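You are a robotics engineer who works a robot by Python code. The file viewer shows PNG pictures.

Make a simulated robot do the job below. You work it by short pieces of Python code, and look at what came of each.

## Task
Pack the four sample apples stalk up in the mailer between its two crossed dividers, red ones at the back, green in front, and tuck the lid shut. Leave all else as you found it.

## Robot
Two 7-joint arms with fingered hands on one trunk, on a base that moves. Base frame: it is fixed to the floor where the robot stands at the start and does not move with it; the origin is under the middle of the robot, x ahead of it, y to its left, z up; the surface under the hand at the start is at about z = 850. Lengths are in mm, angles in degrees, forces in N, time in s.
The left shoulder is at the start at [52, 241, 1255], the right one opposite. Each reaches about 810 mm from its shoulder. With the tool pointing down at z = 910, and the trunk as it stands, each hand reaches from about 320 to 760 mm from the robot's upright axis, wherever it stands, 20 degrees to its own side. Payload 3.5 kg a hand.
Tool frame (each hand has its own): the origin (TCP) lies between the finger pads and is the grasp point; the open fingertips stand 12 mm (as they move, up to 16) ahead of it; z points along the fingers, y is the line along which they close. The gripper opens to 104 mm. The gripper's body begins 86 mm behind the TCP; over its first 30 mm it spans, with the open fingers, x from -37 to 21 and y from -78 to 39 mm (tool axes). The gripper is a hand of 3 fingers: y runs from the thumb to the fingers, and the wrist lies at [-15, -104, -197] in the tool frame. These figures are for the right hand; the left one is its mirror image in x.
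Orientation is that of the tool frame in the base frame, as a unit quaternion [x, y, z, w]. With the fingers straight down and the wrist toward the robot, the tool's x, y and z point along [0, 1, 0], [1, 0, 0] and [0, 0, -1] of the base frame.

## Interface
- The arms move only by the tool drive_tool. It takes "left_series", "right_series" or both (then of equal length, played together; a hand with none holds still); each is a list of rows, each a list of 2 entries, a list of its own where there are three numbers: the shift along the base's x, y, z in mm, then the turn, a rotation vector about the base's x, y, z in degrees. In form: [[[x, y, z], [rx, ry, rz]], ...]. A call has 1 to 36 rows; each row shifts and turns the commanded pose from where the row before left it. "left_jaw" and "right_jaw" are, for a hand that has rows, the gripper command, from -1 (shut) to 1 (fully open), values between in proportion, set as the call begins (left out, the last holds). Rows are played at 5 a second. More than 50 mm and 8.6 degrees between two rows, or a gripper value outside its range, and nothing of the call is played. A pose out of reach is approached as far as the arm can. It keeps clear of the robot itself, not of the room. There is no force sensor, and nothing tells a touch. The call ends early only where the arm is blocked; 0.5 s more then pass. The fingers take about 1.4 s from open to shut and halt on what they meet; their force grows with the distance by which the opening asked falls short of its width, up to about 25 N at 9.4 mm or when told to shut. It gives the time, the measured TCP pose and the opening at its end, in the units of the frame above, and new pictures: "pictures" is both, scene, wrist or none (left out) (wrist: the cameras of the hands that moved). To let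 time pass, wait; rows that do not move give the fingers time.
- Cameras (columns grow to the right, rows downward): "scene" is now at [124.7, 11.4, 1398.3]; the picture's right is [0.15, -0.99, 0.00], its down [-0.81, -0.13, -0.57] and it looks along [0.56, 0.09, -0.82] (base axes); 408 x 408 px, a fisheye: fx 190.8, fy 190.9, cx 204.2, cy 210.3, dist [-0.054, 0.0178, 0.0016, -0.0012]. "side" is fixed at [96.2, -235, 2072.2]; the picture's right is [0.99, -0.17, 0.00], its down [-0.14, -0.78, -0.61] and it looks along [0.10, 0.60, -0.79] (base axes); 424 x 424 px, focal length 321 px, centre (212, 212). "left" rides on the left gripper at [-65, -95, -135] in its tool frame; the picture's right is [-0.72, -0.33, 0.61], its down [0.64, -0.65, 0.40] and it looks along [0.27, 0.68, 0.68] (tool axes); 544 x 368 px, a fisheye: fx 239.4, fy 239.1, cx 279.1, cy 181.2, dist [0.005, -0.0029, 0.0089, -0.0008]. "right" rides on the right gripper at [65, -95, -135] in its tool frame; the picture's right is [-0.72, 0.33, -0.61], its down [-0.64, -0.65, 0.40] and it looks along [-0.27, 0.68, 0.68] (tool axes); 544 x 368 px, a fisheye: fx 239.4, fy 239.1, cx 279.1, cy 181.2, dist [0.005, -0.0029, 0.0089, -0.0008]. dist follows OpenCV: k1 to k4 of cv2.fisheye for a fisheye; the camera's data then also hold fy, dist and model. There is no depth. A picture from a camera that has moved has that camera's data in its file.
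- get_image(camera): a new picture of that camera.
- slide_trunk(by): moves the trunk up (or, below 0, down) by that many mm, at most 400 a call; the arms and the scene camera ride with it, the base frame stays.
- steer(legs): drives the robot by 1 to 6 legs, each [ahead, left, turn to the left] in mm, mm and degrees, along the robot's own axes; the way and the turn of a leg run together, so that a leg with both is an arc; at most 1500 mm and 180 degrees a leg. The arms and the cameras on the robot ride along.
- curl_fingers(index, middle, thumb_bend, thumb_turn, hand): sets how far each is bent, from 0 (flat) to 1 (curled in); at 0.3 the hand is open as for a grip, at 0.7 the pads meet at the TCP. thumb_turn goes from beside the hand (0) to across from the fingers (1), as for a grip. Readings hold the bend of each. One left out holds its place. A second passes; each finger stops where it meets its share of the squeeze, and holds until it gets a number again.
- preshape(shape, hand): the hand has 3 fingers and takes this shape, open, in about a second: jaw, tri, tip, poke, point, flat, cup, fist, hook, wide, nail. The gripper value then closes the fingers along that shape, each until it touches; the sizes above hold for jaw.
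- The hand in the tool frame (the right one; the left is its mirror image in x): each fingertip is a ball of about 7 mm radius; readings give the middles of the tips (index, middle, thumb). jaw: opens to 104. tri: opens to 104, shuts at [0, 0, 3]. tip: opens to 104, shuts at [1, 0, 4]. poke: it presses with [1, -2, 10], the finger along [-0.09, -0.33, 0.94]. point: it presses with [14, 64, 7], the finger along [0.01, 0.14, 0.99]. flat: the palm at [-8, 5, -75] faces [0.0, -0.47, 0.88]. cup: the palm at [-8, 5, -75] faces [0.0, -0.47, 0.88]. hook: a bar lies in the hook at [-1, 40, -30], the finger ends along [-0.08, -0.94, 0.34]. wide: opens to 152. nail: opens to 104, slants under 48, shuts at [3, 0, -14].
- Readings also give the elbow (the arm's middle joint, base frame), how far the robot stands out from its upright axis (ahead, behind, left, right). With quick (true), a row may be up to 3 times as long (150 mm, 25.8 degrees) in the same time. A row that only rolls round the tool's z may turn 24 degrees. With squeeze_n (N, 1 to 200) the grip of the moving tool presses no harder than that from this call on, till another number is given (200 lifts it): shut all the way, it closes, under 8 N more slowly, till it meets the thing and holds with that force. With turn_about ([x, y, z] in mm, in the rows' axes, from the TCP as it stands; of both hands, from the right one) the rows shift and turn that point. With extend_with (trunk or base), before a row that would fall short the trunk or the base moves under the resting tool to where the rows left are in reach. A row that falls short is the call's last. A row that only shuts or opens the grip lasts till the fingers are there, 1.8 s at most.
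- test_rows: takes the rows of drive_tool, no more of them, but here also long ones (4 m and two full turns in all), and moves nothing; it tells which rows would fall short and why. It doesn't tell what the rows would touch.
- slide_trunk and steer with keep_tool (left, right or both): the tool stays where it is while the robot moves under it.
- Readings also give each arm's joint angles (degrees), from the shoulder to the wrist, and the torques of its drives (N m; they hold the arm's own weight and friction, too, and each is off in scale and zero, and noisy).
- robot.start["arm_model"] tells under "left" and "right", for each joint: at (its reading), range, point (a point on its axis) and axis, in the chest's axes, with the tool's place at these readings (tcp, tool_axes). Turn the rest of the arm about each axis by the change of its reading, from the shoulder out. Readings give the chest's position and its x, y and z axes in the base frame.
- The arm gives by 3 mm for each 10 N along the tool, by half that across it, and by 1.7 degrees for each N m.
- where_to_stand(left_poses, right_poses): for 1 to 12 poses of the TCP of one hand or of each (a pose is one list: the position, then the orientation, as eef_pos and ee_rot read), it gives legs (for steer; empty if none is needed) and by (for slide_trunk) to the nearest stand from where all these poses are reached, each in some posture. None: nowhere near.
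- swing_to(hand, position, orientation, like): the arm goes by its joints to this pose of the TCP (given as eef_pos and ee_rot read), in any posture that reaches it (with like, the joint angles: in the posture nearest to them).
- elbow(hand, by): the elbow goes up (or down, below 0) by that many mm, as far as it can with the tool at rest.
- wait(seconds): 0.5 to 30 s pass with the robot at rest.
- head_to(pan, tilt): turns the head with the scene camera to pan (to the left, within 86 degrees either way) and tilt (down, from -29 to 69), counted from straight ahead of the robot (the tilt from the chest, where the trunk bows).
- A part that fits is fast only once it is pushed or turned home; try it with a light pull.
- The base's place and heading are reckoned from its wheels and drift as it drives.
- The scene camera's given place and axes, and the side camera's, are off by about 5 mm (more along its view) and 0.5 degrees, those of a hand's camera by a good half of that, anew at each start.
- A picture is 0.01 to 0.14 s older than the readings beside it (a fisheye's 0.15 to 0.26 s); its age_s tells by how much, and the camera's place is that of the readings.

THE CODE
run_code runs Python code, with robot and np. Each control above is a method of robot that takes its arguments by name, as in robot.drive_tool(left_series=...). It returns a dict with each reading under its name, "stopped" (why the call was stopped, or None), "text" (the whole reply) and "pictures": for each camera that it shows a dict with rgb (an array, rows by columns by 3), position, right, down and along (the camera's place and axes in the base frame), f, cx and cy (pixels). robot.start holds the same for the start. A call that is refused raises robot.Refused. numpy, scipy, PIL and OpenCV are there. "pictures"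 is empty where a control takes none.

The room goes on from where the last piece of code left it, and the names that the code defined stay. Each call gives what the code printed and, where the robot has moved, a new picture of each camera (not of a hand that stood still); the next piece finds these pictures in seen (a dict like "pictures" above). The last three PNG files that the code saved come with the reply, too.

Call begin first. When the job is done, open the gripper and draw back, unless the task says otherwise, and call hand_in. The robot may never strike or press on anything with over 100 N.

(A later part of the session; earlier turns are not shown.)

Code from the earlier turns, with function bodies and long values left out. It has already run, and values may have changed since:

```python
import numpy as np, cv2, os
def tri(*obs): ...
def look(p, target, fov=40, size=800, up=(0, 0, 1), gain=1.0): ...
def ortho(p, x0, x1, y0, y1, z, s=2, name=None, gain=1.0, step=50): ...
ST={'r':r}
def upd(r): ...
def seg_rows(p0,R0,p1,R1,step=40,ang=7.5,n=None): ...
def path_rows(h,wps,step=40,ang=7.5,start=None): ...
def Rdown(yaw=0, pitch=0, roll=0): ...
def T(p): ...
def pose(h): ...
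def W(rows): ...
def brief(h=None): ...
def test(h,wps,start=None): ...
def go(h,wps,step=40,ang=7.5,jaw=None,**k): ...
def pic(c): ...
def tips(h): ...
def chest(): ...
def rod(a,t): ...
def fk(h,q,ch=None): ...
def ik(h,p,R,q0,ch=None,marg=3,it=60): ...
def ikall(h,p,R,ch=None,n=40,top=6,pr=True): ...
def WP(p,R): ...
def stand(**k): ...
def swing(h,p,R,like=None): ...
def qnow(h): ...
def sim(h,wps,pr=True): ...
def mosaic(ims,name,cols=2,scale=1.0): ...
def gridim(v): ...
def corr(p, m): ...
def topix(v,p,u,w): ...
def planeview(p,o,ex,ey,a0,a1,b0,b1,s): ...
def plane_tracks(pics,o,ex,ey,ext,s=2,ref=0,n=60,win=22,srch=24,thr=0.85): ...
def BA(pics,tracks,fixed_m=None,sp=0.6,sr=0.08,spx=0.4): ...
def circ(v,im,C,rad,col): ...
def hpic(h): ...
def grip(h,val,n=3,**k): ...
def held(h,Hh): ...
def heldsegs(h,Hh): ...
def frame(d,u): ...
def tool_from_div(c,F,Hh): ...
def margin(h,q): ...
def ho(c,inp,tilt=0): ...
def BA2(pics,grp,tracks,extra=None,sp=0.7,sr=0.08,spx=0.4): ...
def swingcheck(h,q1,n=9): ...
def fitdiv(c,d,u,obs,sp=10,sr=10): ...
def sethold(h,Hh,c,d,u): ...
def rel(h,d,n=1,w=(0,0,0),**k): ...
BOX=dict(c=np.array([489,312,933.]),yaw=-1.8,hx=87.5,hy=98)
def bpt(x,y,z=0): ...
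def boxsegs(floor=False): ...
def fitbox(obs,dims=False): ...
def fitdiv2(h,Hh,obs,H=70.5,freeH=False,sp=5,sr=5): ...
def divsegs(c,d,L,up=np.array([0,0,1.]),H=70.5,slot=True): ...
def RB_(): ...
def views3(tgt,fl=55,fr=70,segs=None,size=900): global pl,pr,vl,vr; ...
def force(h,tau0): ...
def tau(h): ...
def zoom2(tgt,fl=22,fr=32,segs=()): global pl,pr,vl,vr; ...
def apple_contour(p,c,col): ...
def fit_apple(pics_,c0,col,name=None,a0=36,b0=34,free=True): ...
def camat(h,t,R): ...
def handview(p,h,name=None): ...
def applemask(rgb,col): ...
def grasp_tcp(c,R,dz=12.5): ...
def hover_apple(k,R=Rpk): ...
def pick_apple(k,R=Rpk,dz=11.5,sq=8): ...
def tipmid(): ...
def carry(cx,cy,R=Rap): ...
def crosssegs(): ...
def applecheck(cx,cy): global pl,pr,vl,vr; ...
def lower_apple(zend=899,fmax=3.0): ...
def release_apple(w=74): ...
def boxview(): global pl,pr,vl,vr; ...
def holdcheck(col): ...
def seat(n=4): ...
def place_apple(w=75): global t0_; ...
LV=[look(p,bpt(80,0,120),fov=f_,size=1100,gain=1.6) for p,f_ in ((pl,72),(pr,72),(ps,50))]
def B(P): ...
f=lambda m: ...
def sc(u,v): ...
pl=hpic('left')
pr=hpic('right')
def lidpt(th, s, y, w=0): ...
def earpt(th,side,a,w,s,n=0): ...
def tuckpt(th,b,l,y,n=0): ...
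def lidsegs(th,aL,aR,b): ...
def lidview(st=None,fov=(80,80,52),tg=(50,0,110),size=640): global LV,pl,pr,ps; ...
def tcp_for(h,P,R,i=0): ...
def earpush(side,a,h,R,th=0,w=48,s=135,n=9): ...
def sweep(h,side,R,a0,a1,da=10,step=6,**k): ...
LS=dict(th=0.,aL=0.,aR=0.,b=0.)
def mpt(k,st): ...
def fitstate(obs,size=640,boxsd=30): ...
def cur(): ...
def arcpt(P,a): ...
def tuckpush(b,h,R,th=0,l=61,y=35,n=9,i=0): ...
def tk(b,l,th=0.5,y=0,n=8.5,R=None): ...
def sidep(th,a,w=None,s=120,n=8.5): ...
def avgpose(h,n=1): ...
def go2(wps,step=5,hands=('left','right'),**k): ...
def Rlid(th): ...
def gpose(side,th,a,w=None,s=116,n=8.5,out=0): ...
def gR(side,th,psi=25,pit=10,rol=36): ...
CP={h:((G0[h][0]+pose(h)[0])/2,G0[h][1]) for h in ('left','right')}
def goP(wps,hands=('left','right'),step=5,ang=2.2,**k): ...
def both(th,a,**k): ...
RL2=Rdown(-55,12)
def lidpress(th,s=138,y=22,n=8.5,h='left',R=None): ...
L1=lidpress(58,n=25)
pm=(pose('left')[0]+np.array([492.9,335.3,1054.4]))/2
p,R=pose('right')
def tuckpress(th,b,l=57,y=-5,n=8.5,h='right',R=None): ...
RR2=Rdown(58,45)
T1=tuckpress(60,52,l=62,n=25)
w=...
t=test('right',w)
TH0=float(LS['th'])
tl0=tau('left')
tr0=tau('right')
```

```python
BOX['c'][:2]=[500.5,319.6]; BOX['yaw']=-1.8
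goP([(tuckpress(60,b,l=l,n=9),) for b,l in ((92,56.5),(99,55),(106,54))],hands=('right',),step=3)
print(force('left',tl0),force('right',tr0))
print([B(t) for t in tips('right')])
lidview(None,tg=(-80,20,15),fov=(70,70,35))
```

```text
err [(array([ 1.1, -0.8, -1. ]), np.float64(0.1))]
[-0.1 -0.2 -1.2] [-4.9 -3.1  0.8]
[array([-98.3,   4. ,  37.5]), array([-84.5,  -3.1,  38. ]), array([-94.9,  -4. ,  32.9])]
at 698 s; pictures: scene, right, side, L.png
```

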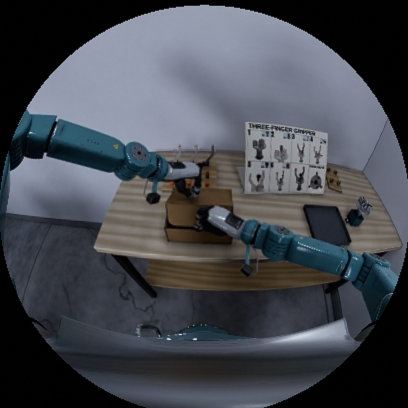

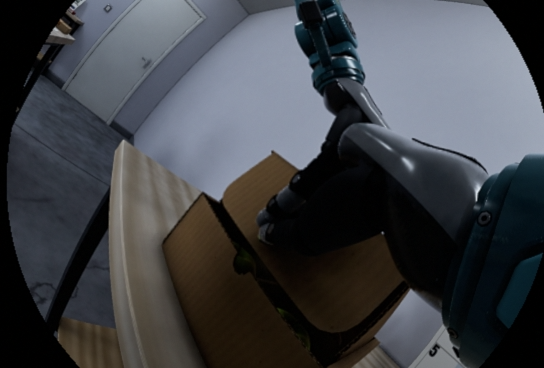

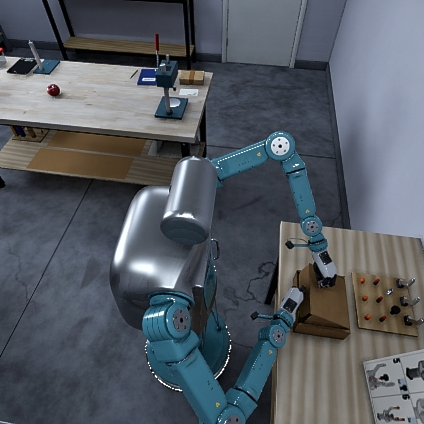

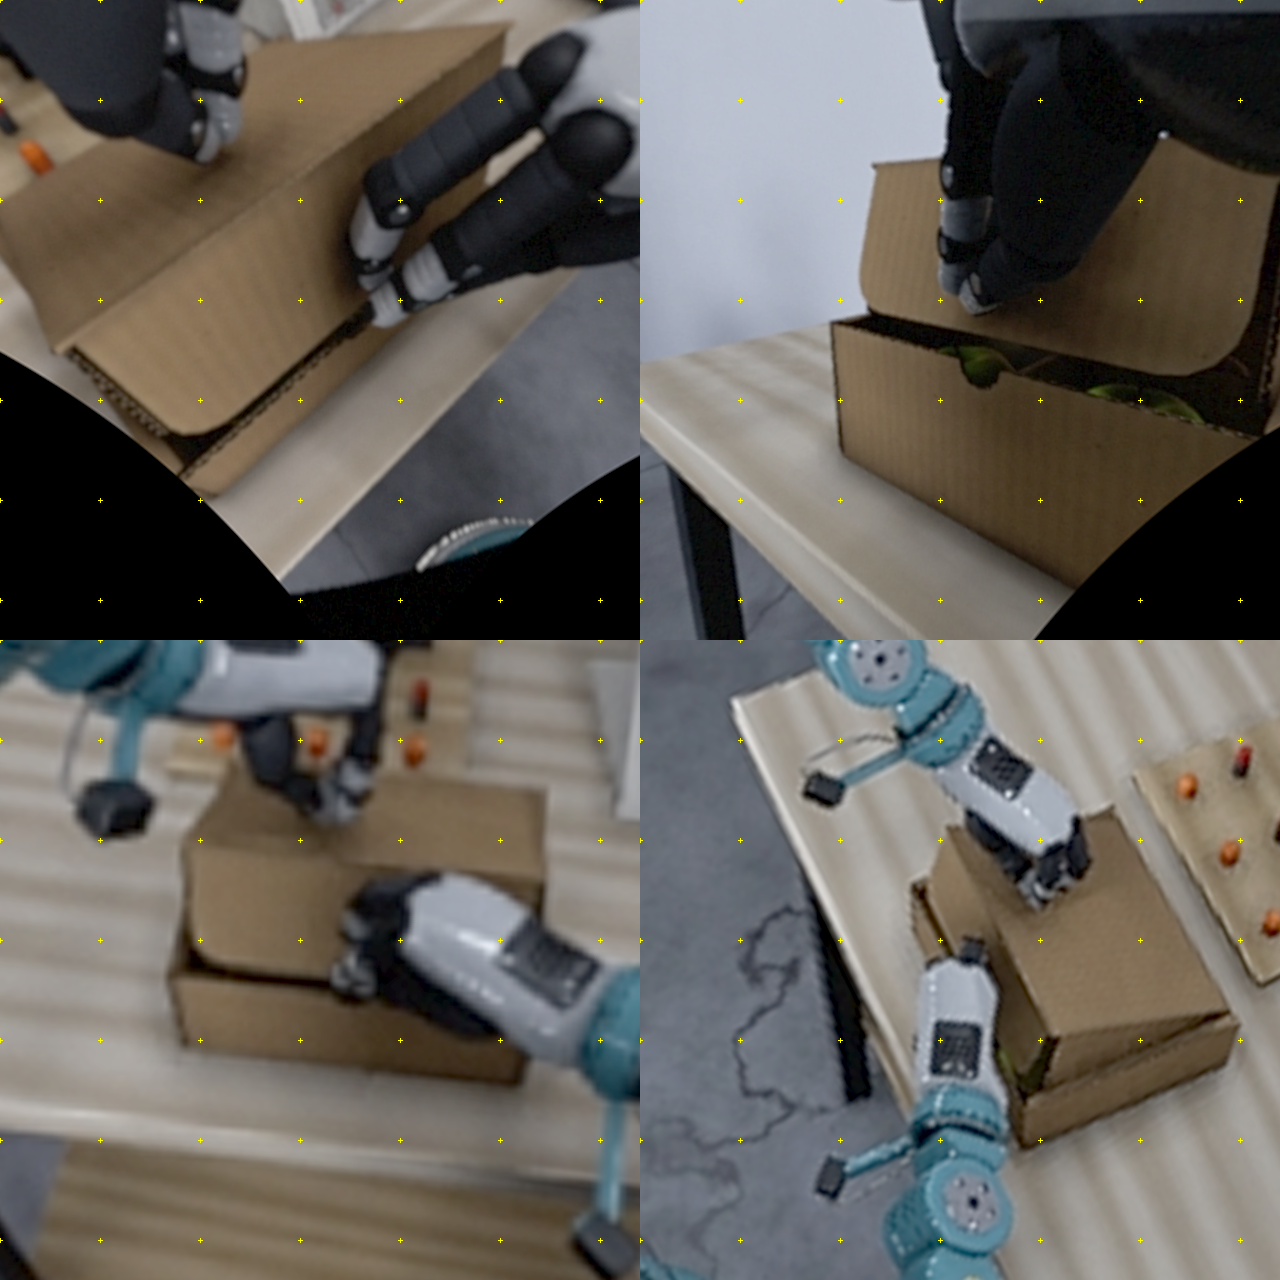

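```python
def ray2(u,v,size=640):
    V=LV[int(u//size)+2*int(v//size)]; d=V['along']+(u%size-V['cx'])/V['f']*V['right']+(v%size-V['cy'])/V['f']*V['down']
    o=B(V['position']); d=B(V['position']+d*100)-o; return o[[0,2]],d[[0,2]]/np.linalg.norm(d[[0,2]])
def line2(pts):
    A=[];b=[]
    for u,v in pts:
        o,d=ray2(u,v); n=np.array([-d[1],d[0]]); A.append(n); b.append(n@o)
    x=np.linalg.lstsq(np.array(A),np.array(b),rcond=None)[0]
    return x,np.hypot(90-x[0],1-x[1]).round(1),(np.array(A)@x-b).round(1)
print('tip',line2([(237,417),(300,362),(360,308),(890,315),(1000,339),(1160,373)]))
print('rim outer',line2([(187,478),(300,379),(360,323),(835,323),(1030,376),(1260,436)]))
print('crease',line2([(80,343),(300,182),(495,40),(880,164),(935,159)]))
a=look(pl,bpt(-85,55,5),fov=28,size=640,gain=1.8); b_=look(pr,bpt(-85,-30,5),fov=50,size=640,gain=2.0)
mosaic([a['rgb'],b_['rgb']],'Z.png')
```

```text
tip (array([-87.6,  13.1]), np.float64(178.0), array([ 0.2,  0.2, -0.4,  0.4,  0.1, -0.4]))
rim outer (array([-90.1,   2.2]), np.float64(180.1), array([ 0.1,  0.4, -0.5,  0.2,  0.2, -0.4]))
crease (array([-65.9,  86.2]), np.float64(177.6), array([ 0.4, -0. , -0.4,  0. , -0. ]))
at 698 s; pictures: Z.png
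```

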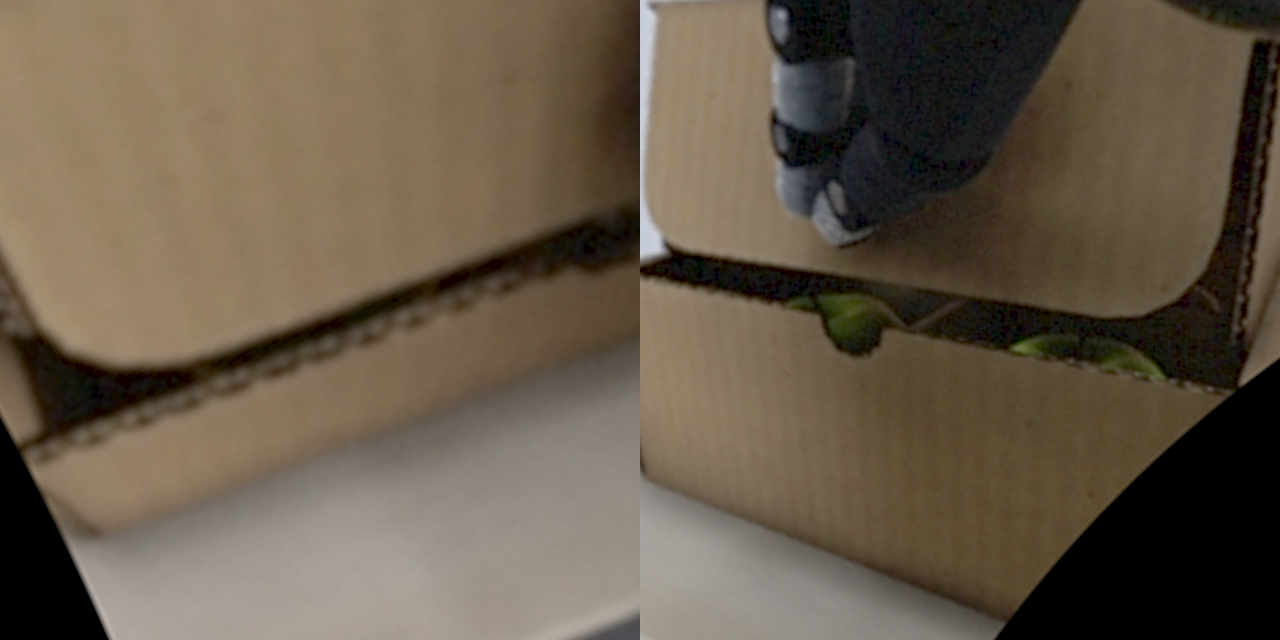

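```python
dx=bpt(1,0,0)-bpt(0,0,0)
goP([((CP['right'][0]+dx*3.6+[0,0,-0.6],RR2),)],hands=('right',),step=1.2)
lidview(None,tg=(-80,20,15),fov=(70,70,35))
a=look(pl,bpt(-85,55,5),fov=28,size=640,gain=1.8); b_=look(pr,bpt(-85,-30,5),fov=50,size=640,gain=2.0)
mosaic([a['rgb'],b_['rgb']],'Z.png')
```

```text
err [(array([-1.2,  0.2,  0. ]), np.float64(0.2))]
at 701 s; pictures: scene, right, side, L.png, Z.png
```

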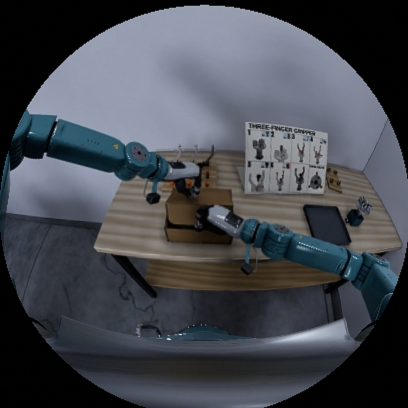

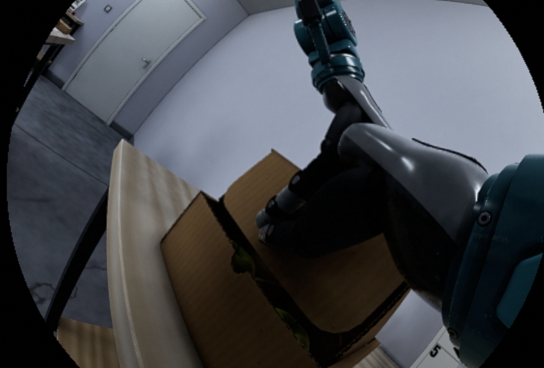

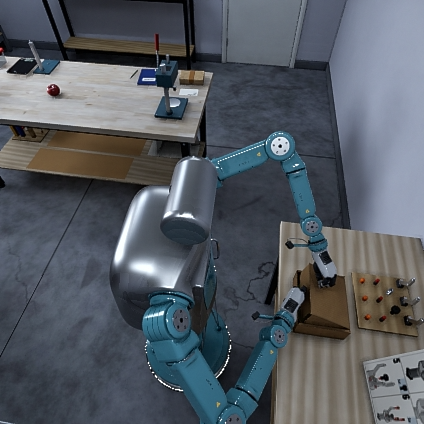

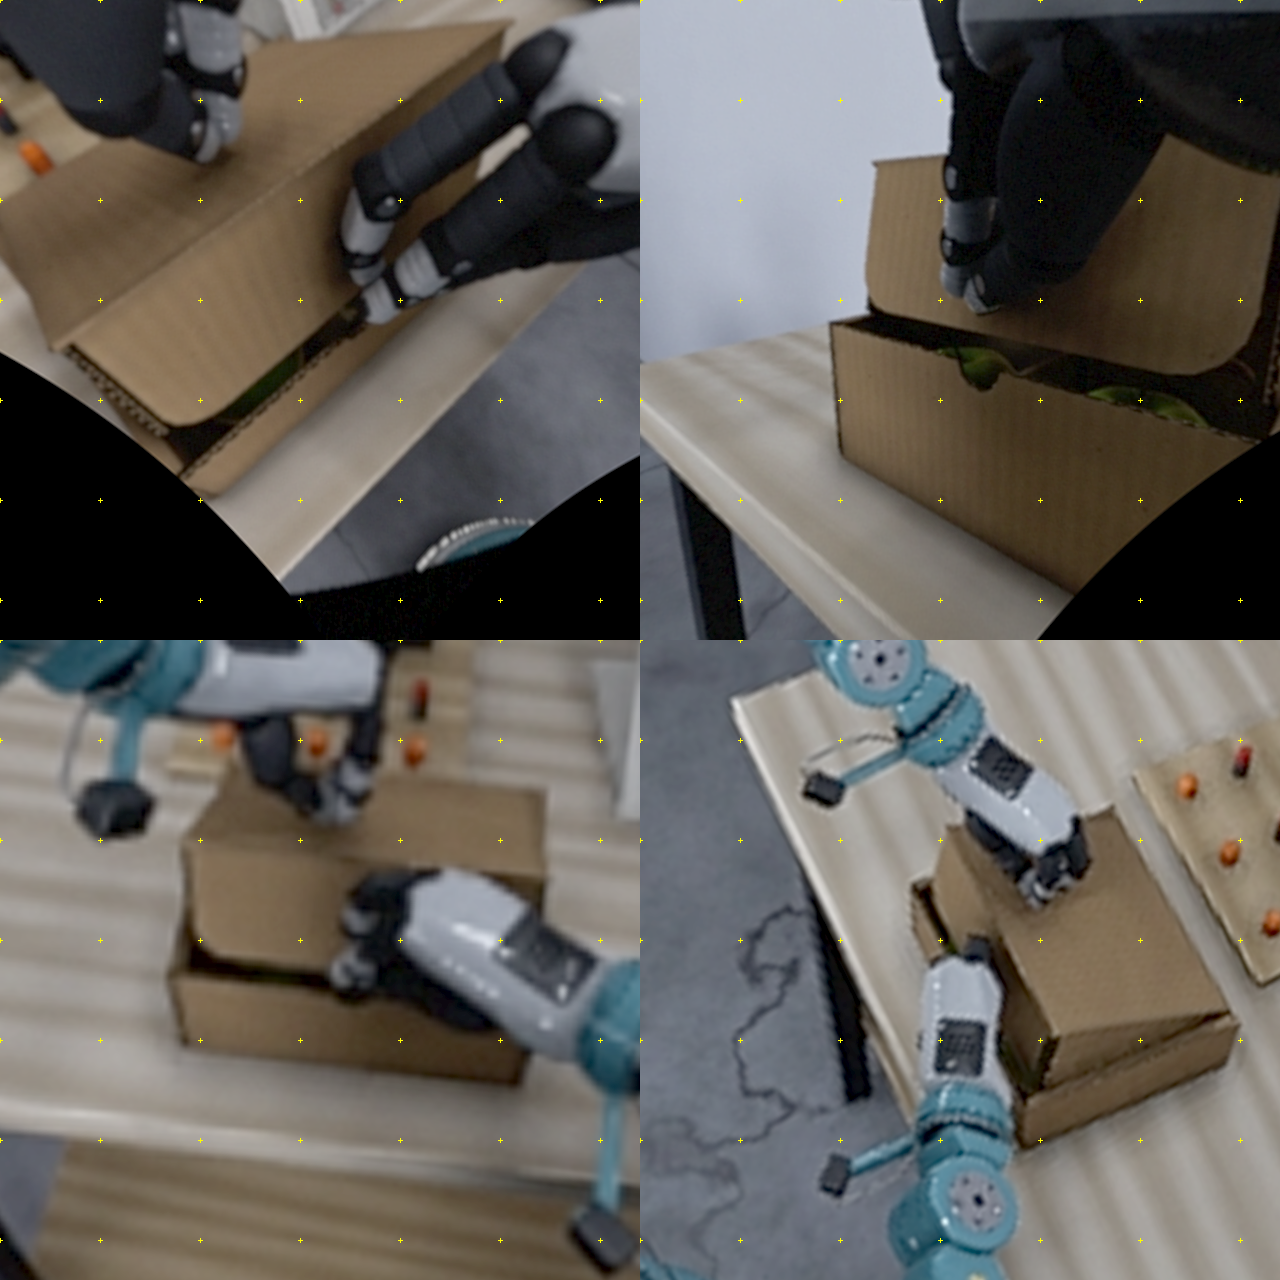

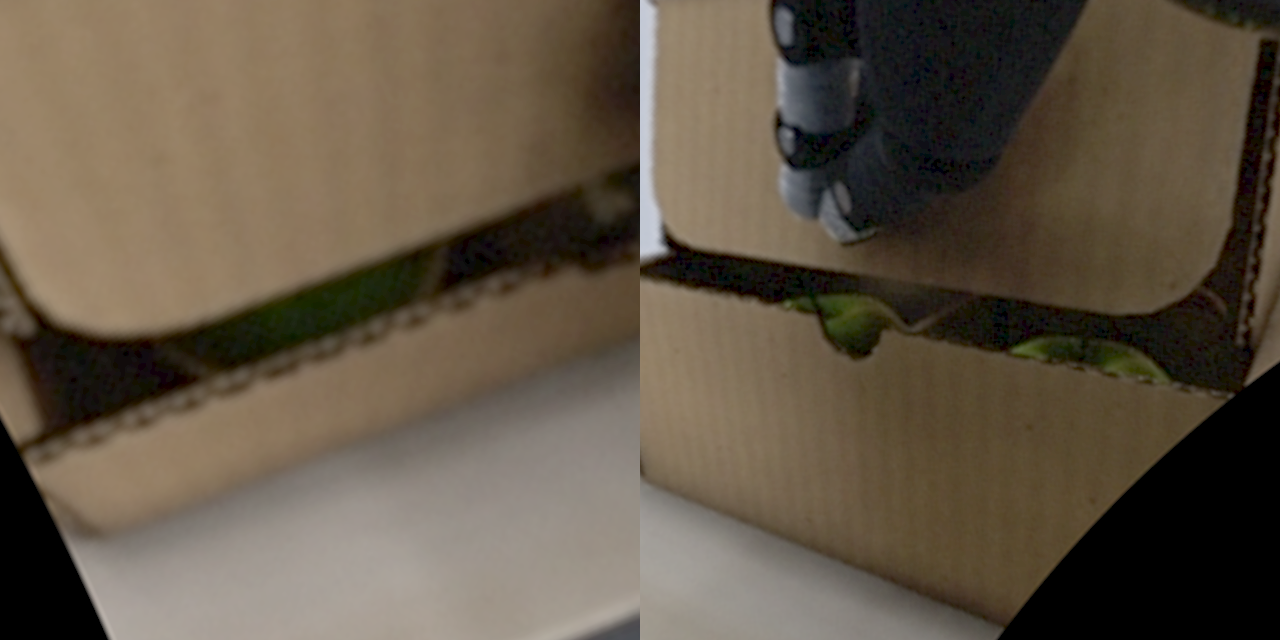

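```python
print('tip',line2([(222,407),(290,349),(350,296),(895,315),(1000,338),(1160,373)]))
Hh=lidpt(0,0,0)
def about(p,d): return Hh+Rlid(d).apply(p-Hh)
pL0=CP['left'][0].copy(); pR0=CP['right'][0].copy()
goP([((about(pL0,0.8),RL2),(pR0,RR2))]+[((about(pL0,0.8+d),RL2),(about(pR0,d),RR2)) for d in (2,4,5.5)],step=2.5)
print(force('left',tl0),force('right',tr0))
print([B(t) for t in tips('right')])
lidview(None,tg=(-80,20,15),fov=(70,70,35))
a=look(pl,bpt(-85,55,5),fov=28,size=640,gain=1.8); b_=look(pr,bpt(-85,-30,5),fov=50,size=640,gain=2.0)
mosaic([a['rgb'],b_['rgb']],'Z.png')
```

```text
tip (array([-79.5,  10.7]), np.float64(169.8), array([ 0.2,  0.2, -0.4,  0.3,  0. , -0.3]))
err [(array([-1.7,  1.5,  2.3]), np.float64(0.2)), (array([-0.1, -1.4, -0.6]), np.float64(0.3))]
[ 1.  -0.  -1.2] [-1.5 -0.8 -0.7]
[array([-97.8,   3.3,  20.4]), array([-84.7,  -4.3,  19.8]), array([-94.7,  -4.8,  15.9])]
at 706 s; pictures: scene, right, left, side, L.png, Z.png
```

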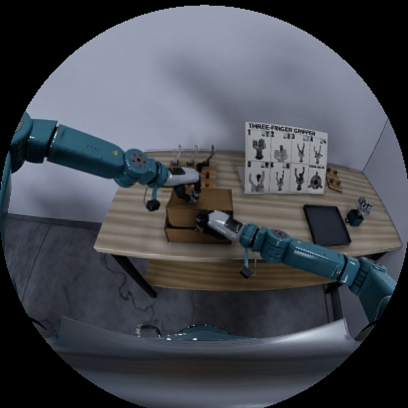

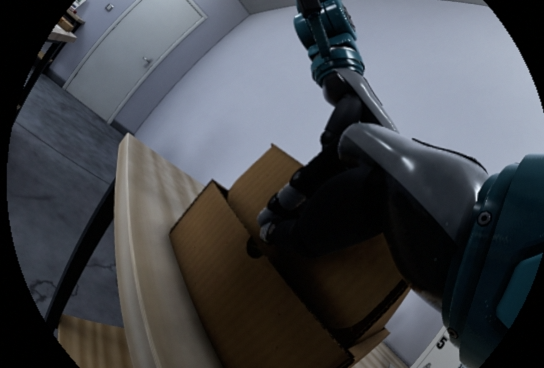

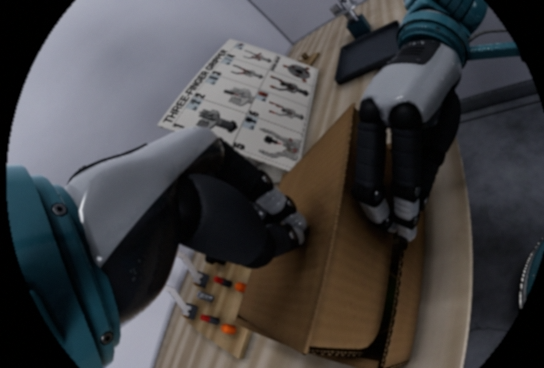

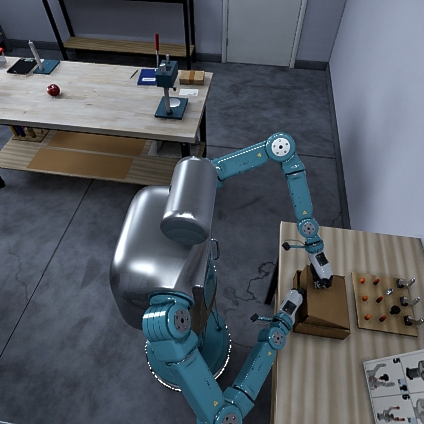

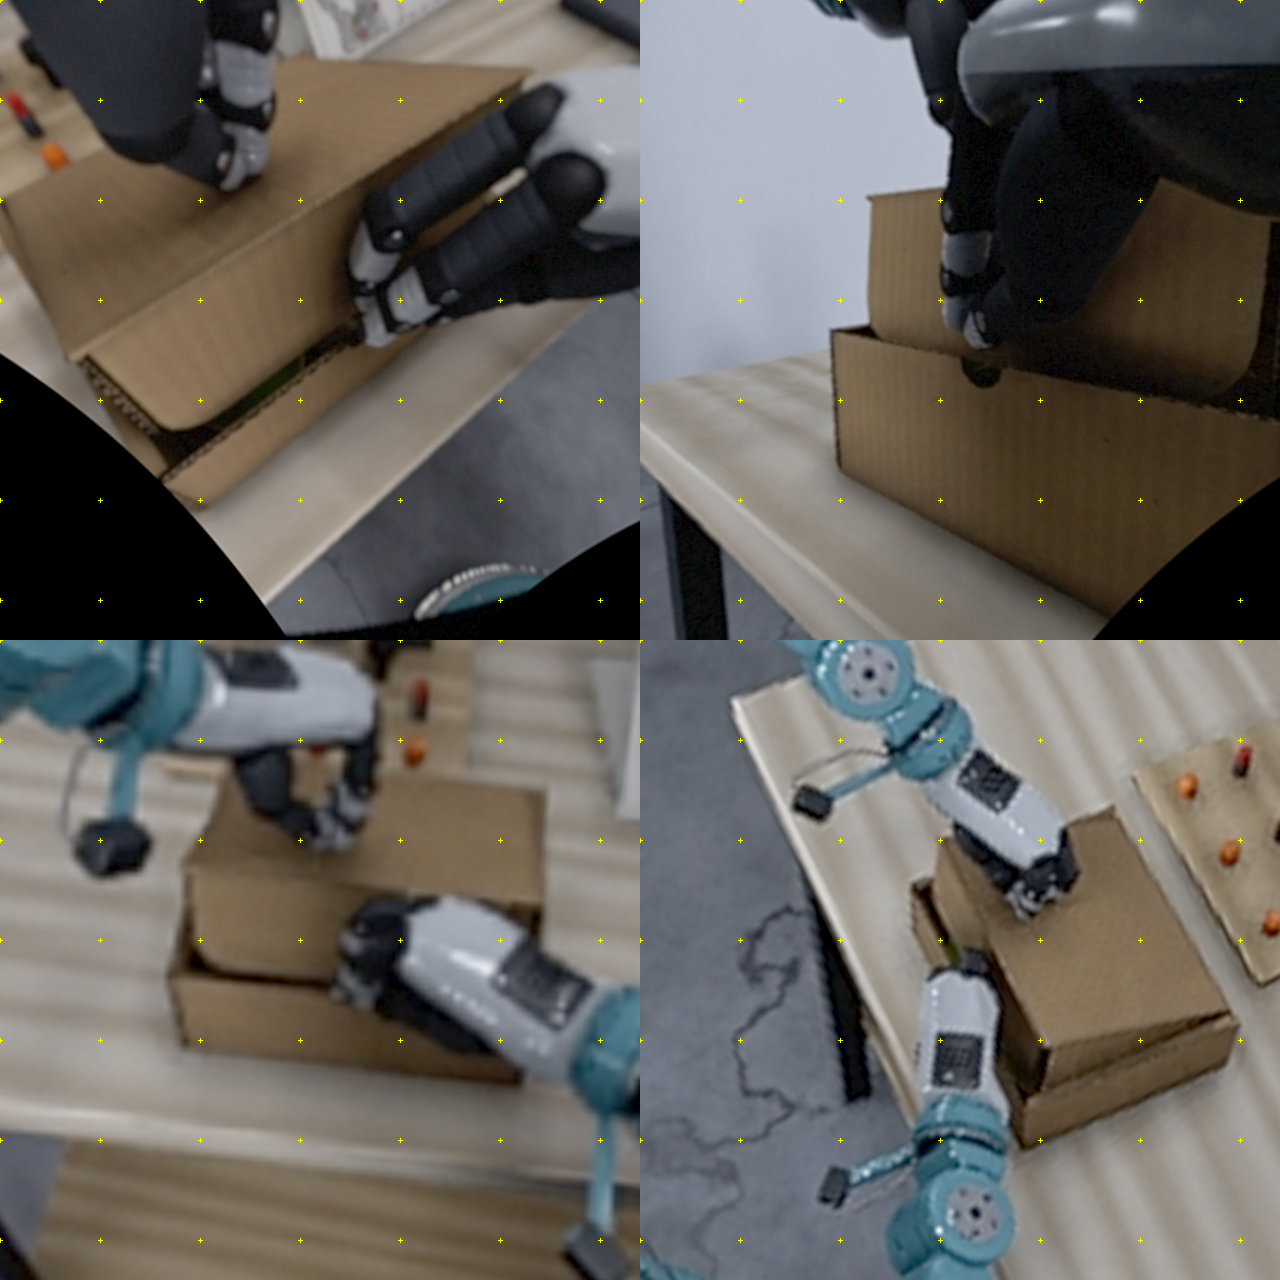

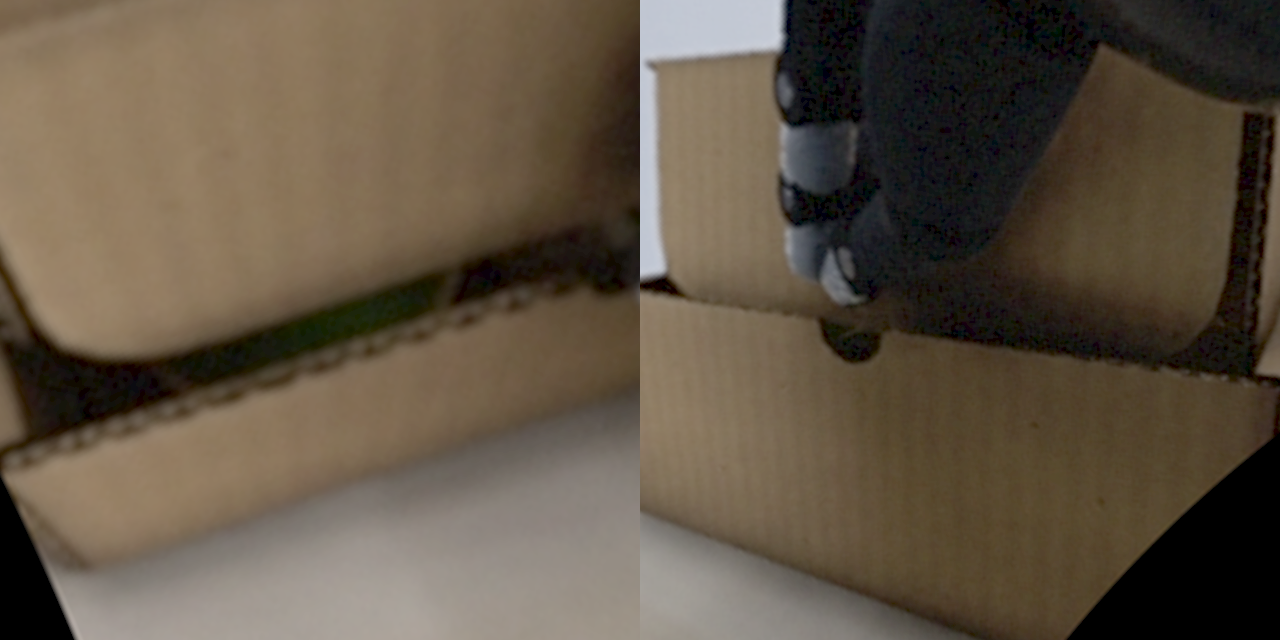

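```python
pL1=CP['left'][0].copy(); pR1=CP['right'][0].copy()
goP([((about(pL1,0.5),RL2),(pR1-dx*3+[0,0,-1],RR2)),((about(pL1,1.2),RL2),(pR1-dx*6+[0,0,-1],RR2)),((about(pL1,3.5),RL2),(pR1-dx*9,RR2))],step=1.5)
print(force('left',tl0),force('right',tr0))
lidview(None,tg=(-80,20,15),fov=(70,70,35))
a=look(pl,bpt(-85,55,5),fov=28,size=640,gain=1.8); b_=look(pr,bpt(-85,-30,5),fov=50,size=640,gain=2.0)
mosaic([a['rgb'],b_['rgb']],'Z.png')
```

```text
err [(array([-1. ,  0.9,  2.9]), np.float64(0.2)), (array([ 1.9, -0. , -0.4]), np.float64(0.1))]
[1.2 0.1 1.1] [-0.5 -0.  -1.3]
at 709 s; pictures: scene, right, left, side, L.png, Z.png
```

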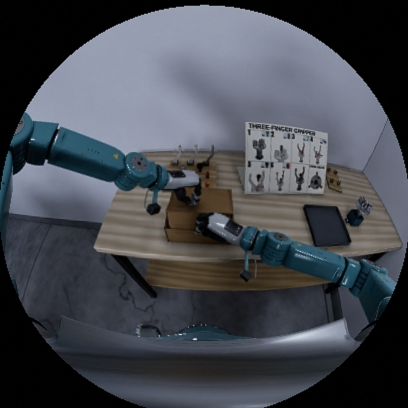

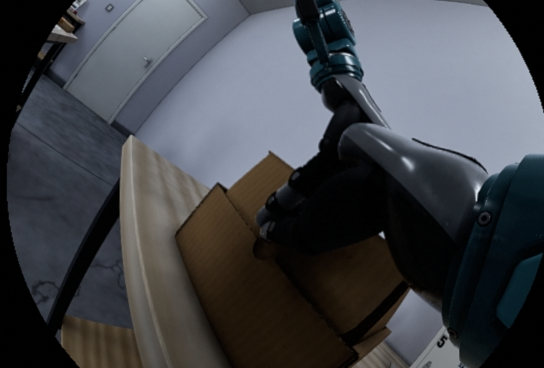

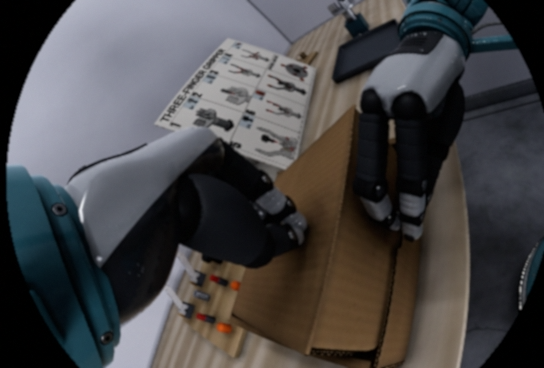

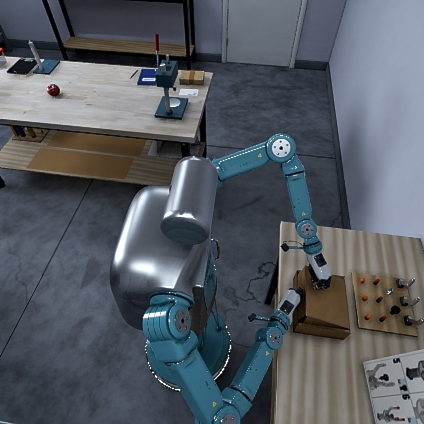

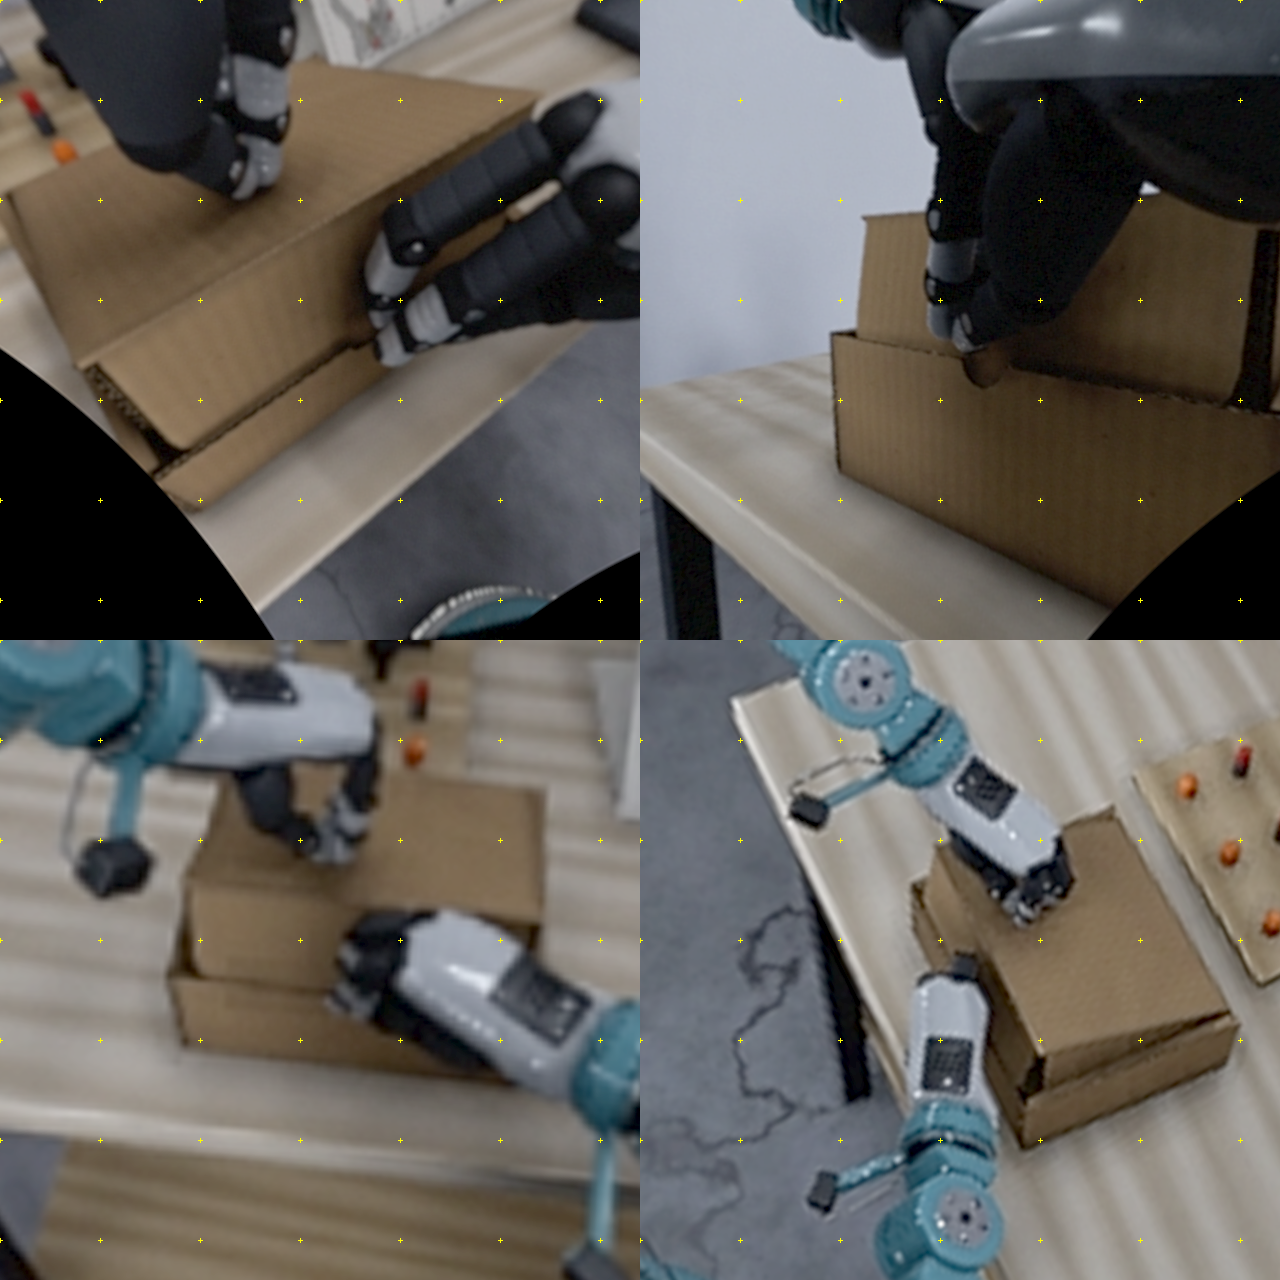

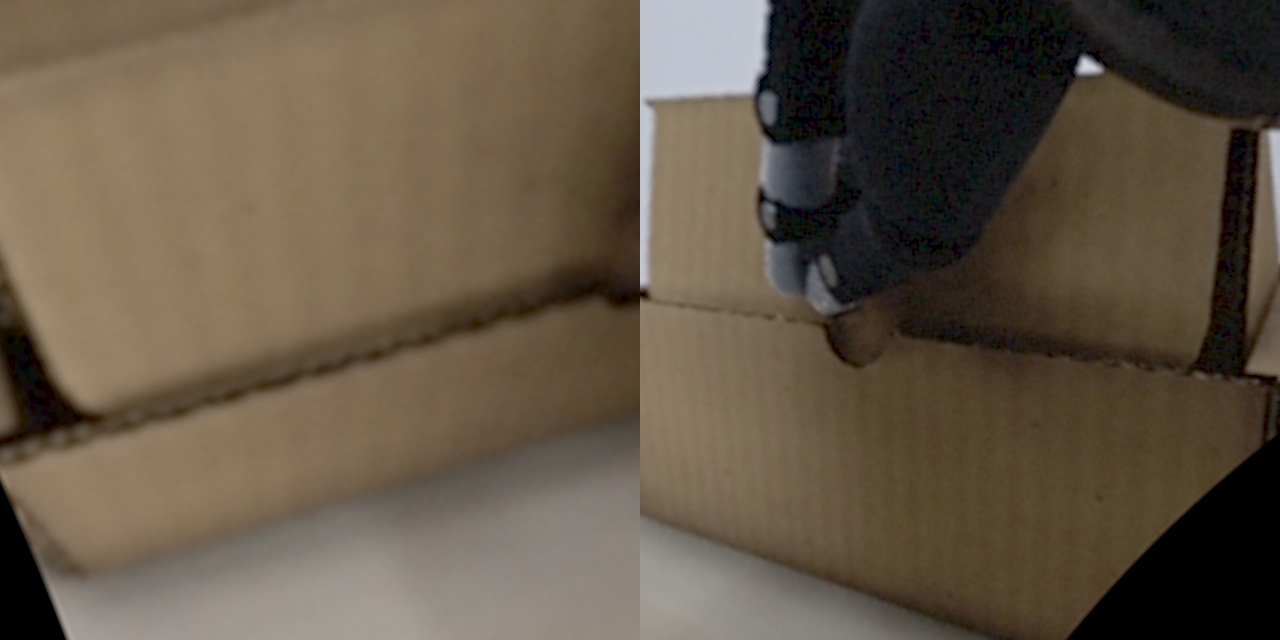

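```python
goP([((CP['right'][0]-dx*20+[0,-5,5],RR2),),((np.array([375.,205,975]),RR2),)],hands=('right',),step=12)
pL2=CP['left'][0].copy(); tl0=tau('left')
for d in (5,10,15):
    goP([((about(pL2,d-2.5),RL2),),((about(pL2,d),RL2),)],hands=('left',),step=3)
    print(d,force('left',tl0),B(tips('left')[0]))
lidview(None,tg=(-50,0,0),fov=(85,70,35))
```

```text
err [(array([ 1.8,  0.3, -1.8]), np.float64(0.1))]
err [(array([-0.7, -0. ,  3.2]), np.float64(0.2))]
5 [-0.2 -0.3  0.5] [-41.6  12.5  53.2]
err [(array([-1.6,  1.5,  3.4]), np.float64(0.2))]
10 [-1.2  1.2  2. ] [-46.5  13.9  42.2]
err [(array([-0.4,  2.5,  3.7]), np.float64(0.2))]
15 [ 0.9 -1.6 -0.3] [-48.5  15.   30.8]
at 717 s; pictures: scene, right, left, side, L.png
```

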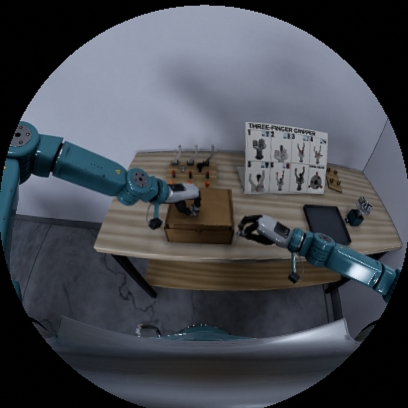

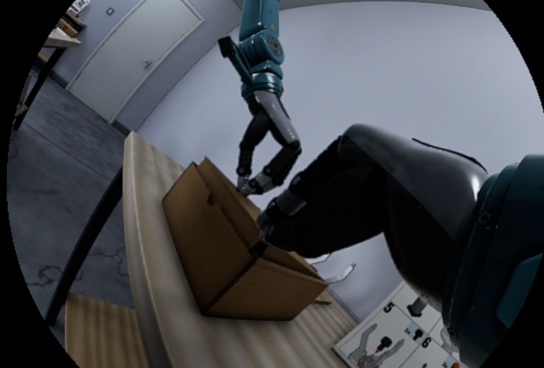

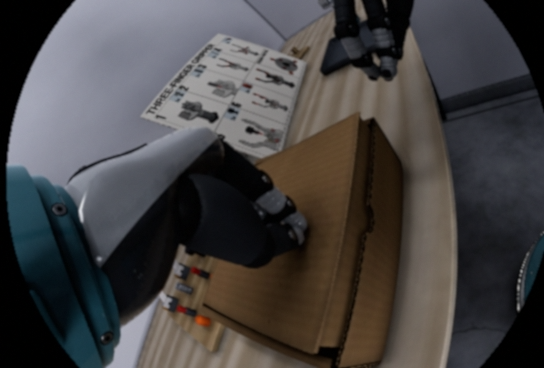

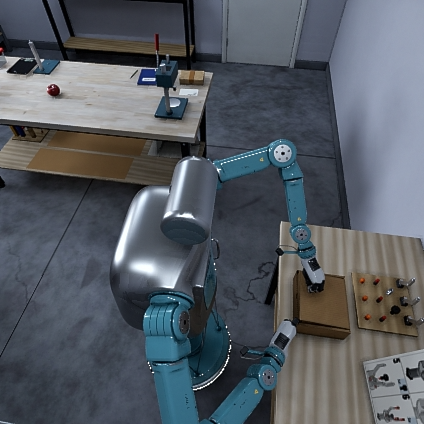

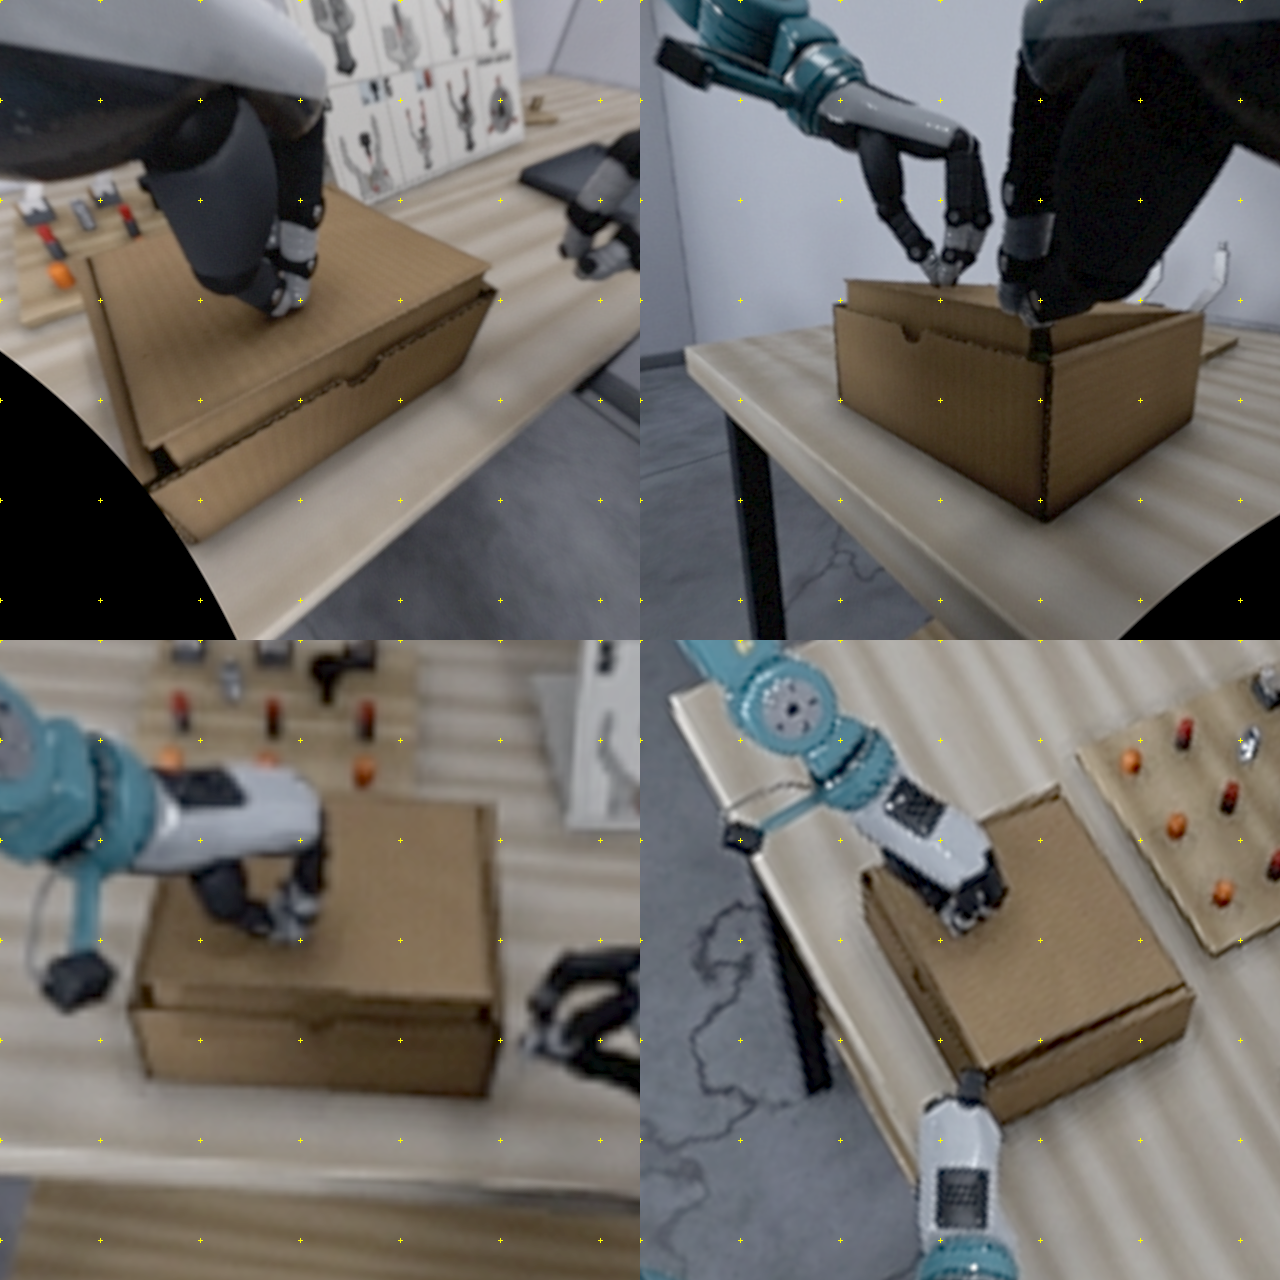

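```python
tl0=tau('left')
for d in (6,5,3,3):
    goP([((CP['left'][0]+[-0.05*d,0,-d],RL2),)],hands=('left',),step=2)
    f=force('left',tl0); print(d,f,B(tips('left')[0]))
    if f[2]>9: break
lidview(None,tg=(-50,0,0),fov=(85,70,35))
```

```text
err [(array([0.3, 1.6, 2.2]), np.float64(0.2))]
6 [-1.1  1.   0.2] [-48.1  14.1  23.2]
err [(array([-0.3,  1.4,  2.8]), np.float64(0.2))]
5 [-0.8  0.5 -0.2] [-48.8  13.9  18.8]
err [(array([-0.4,  0.4,  1.6]), np.float64(0.2))]
3 [-0.9  2.3  0. ] [-49.1  12.9  14.6]
err [(array([-1.1, -0.5,  3.1]), np.float64(0.2))]
3 [-0.4  1.   0.4] [-49.9  12.   13.1]
at 724 s; pictures: scene, left, side, L.png
```

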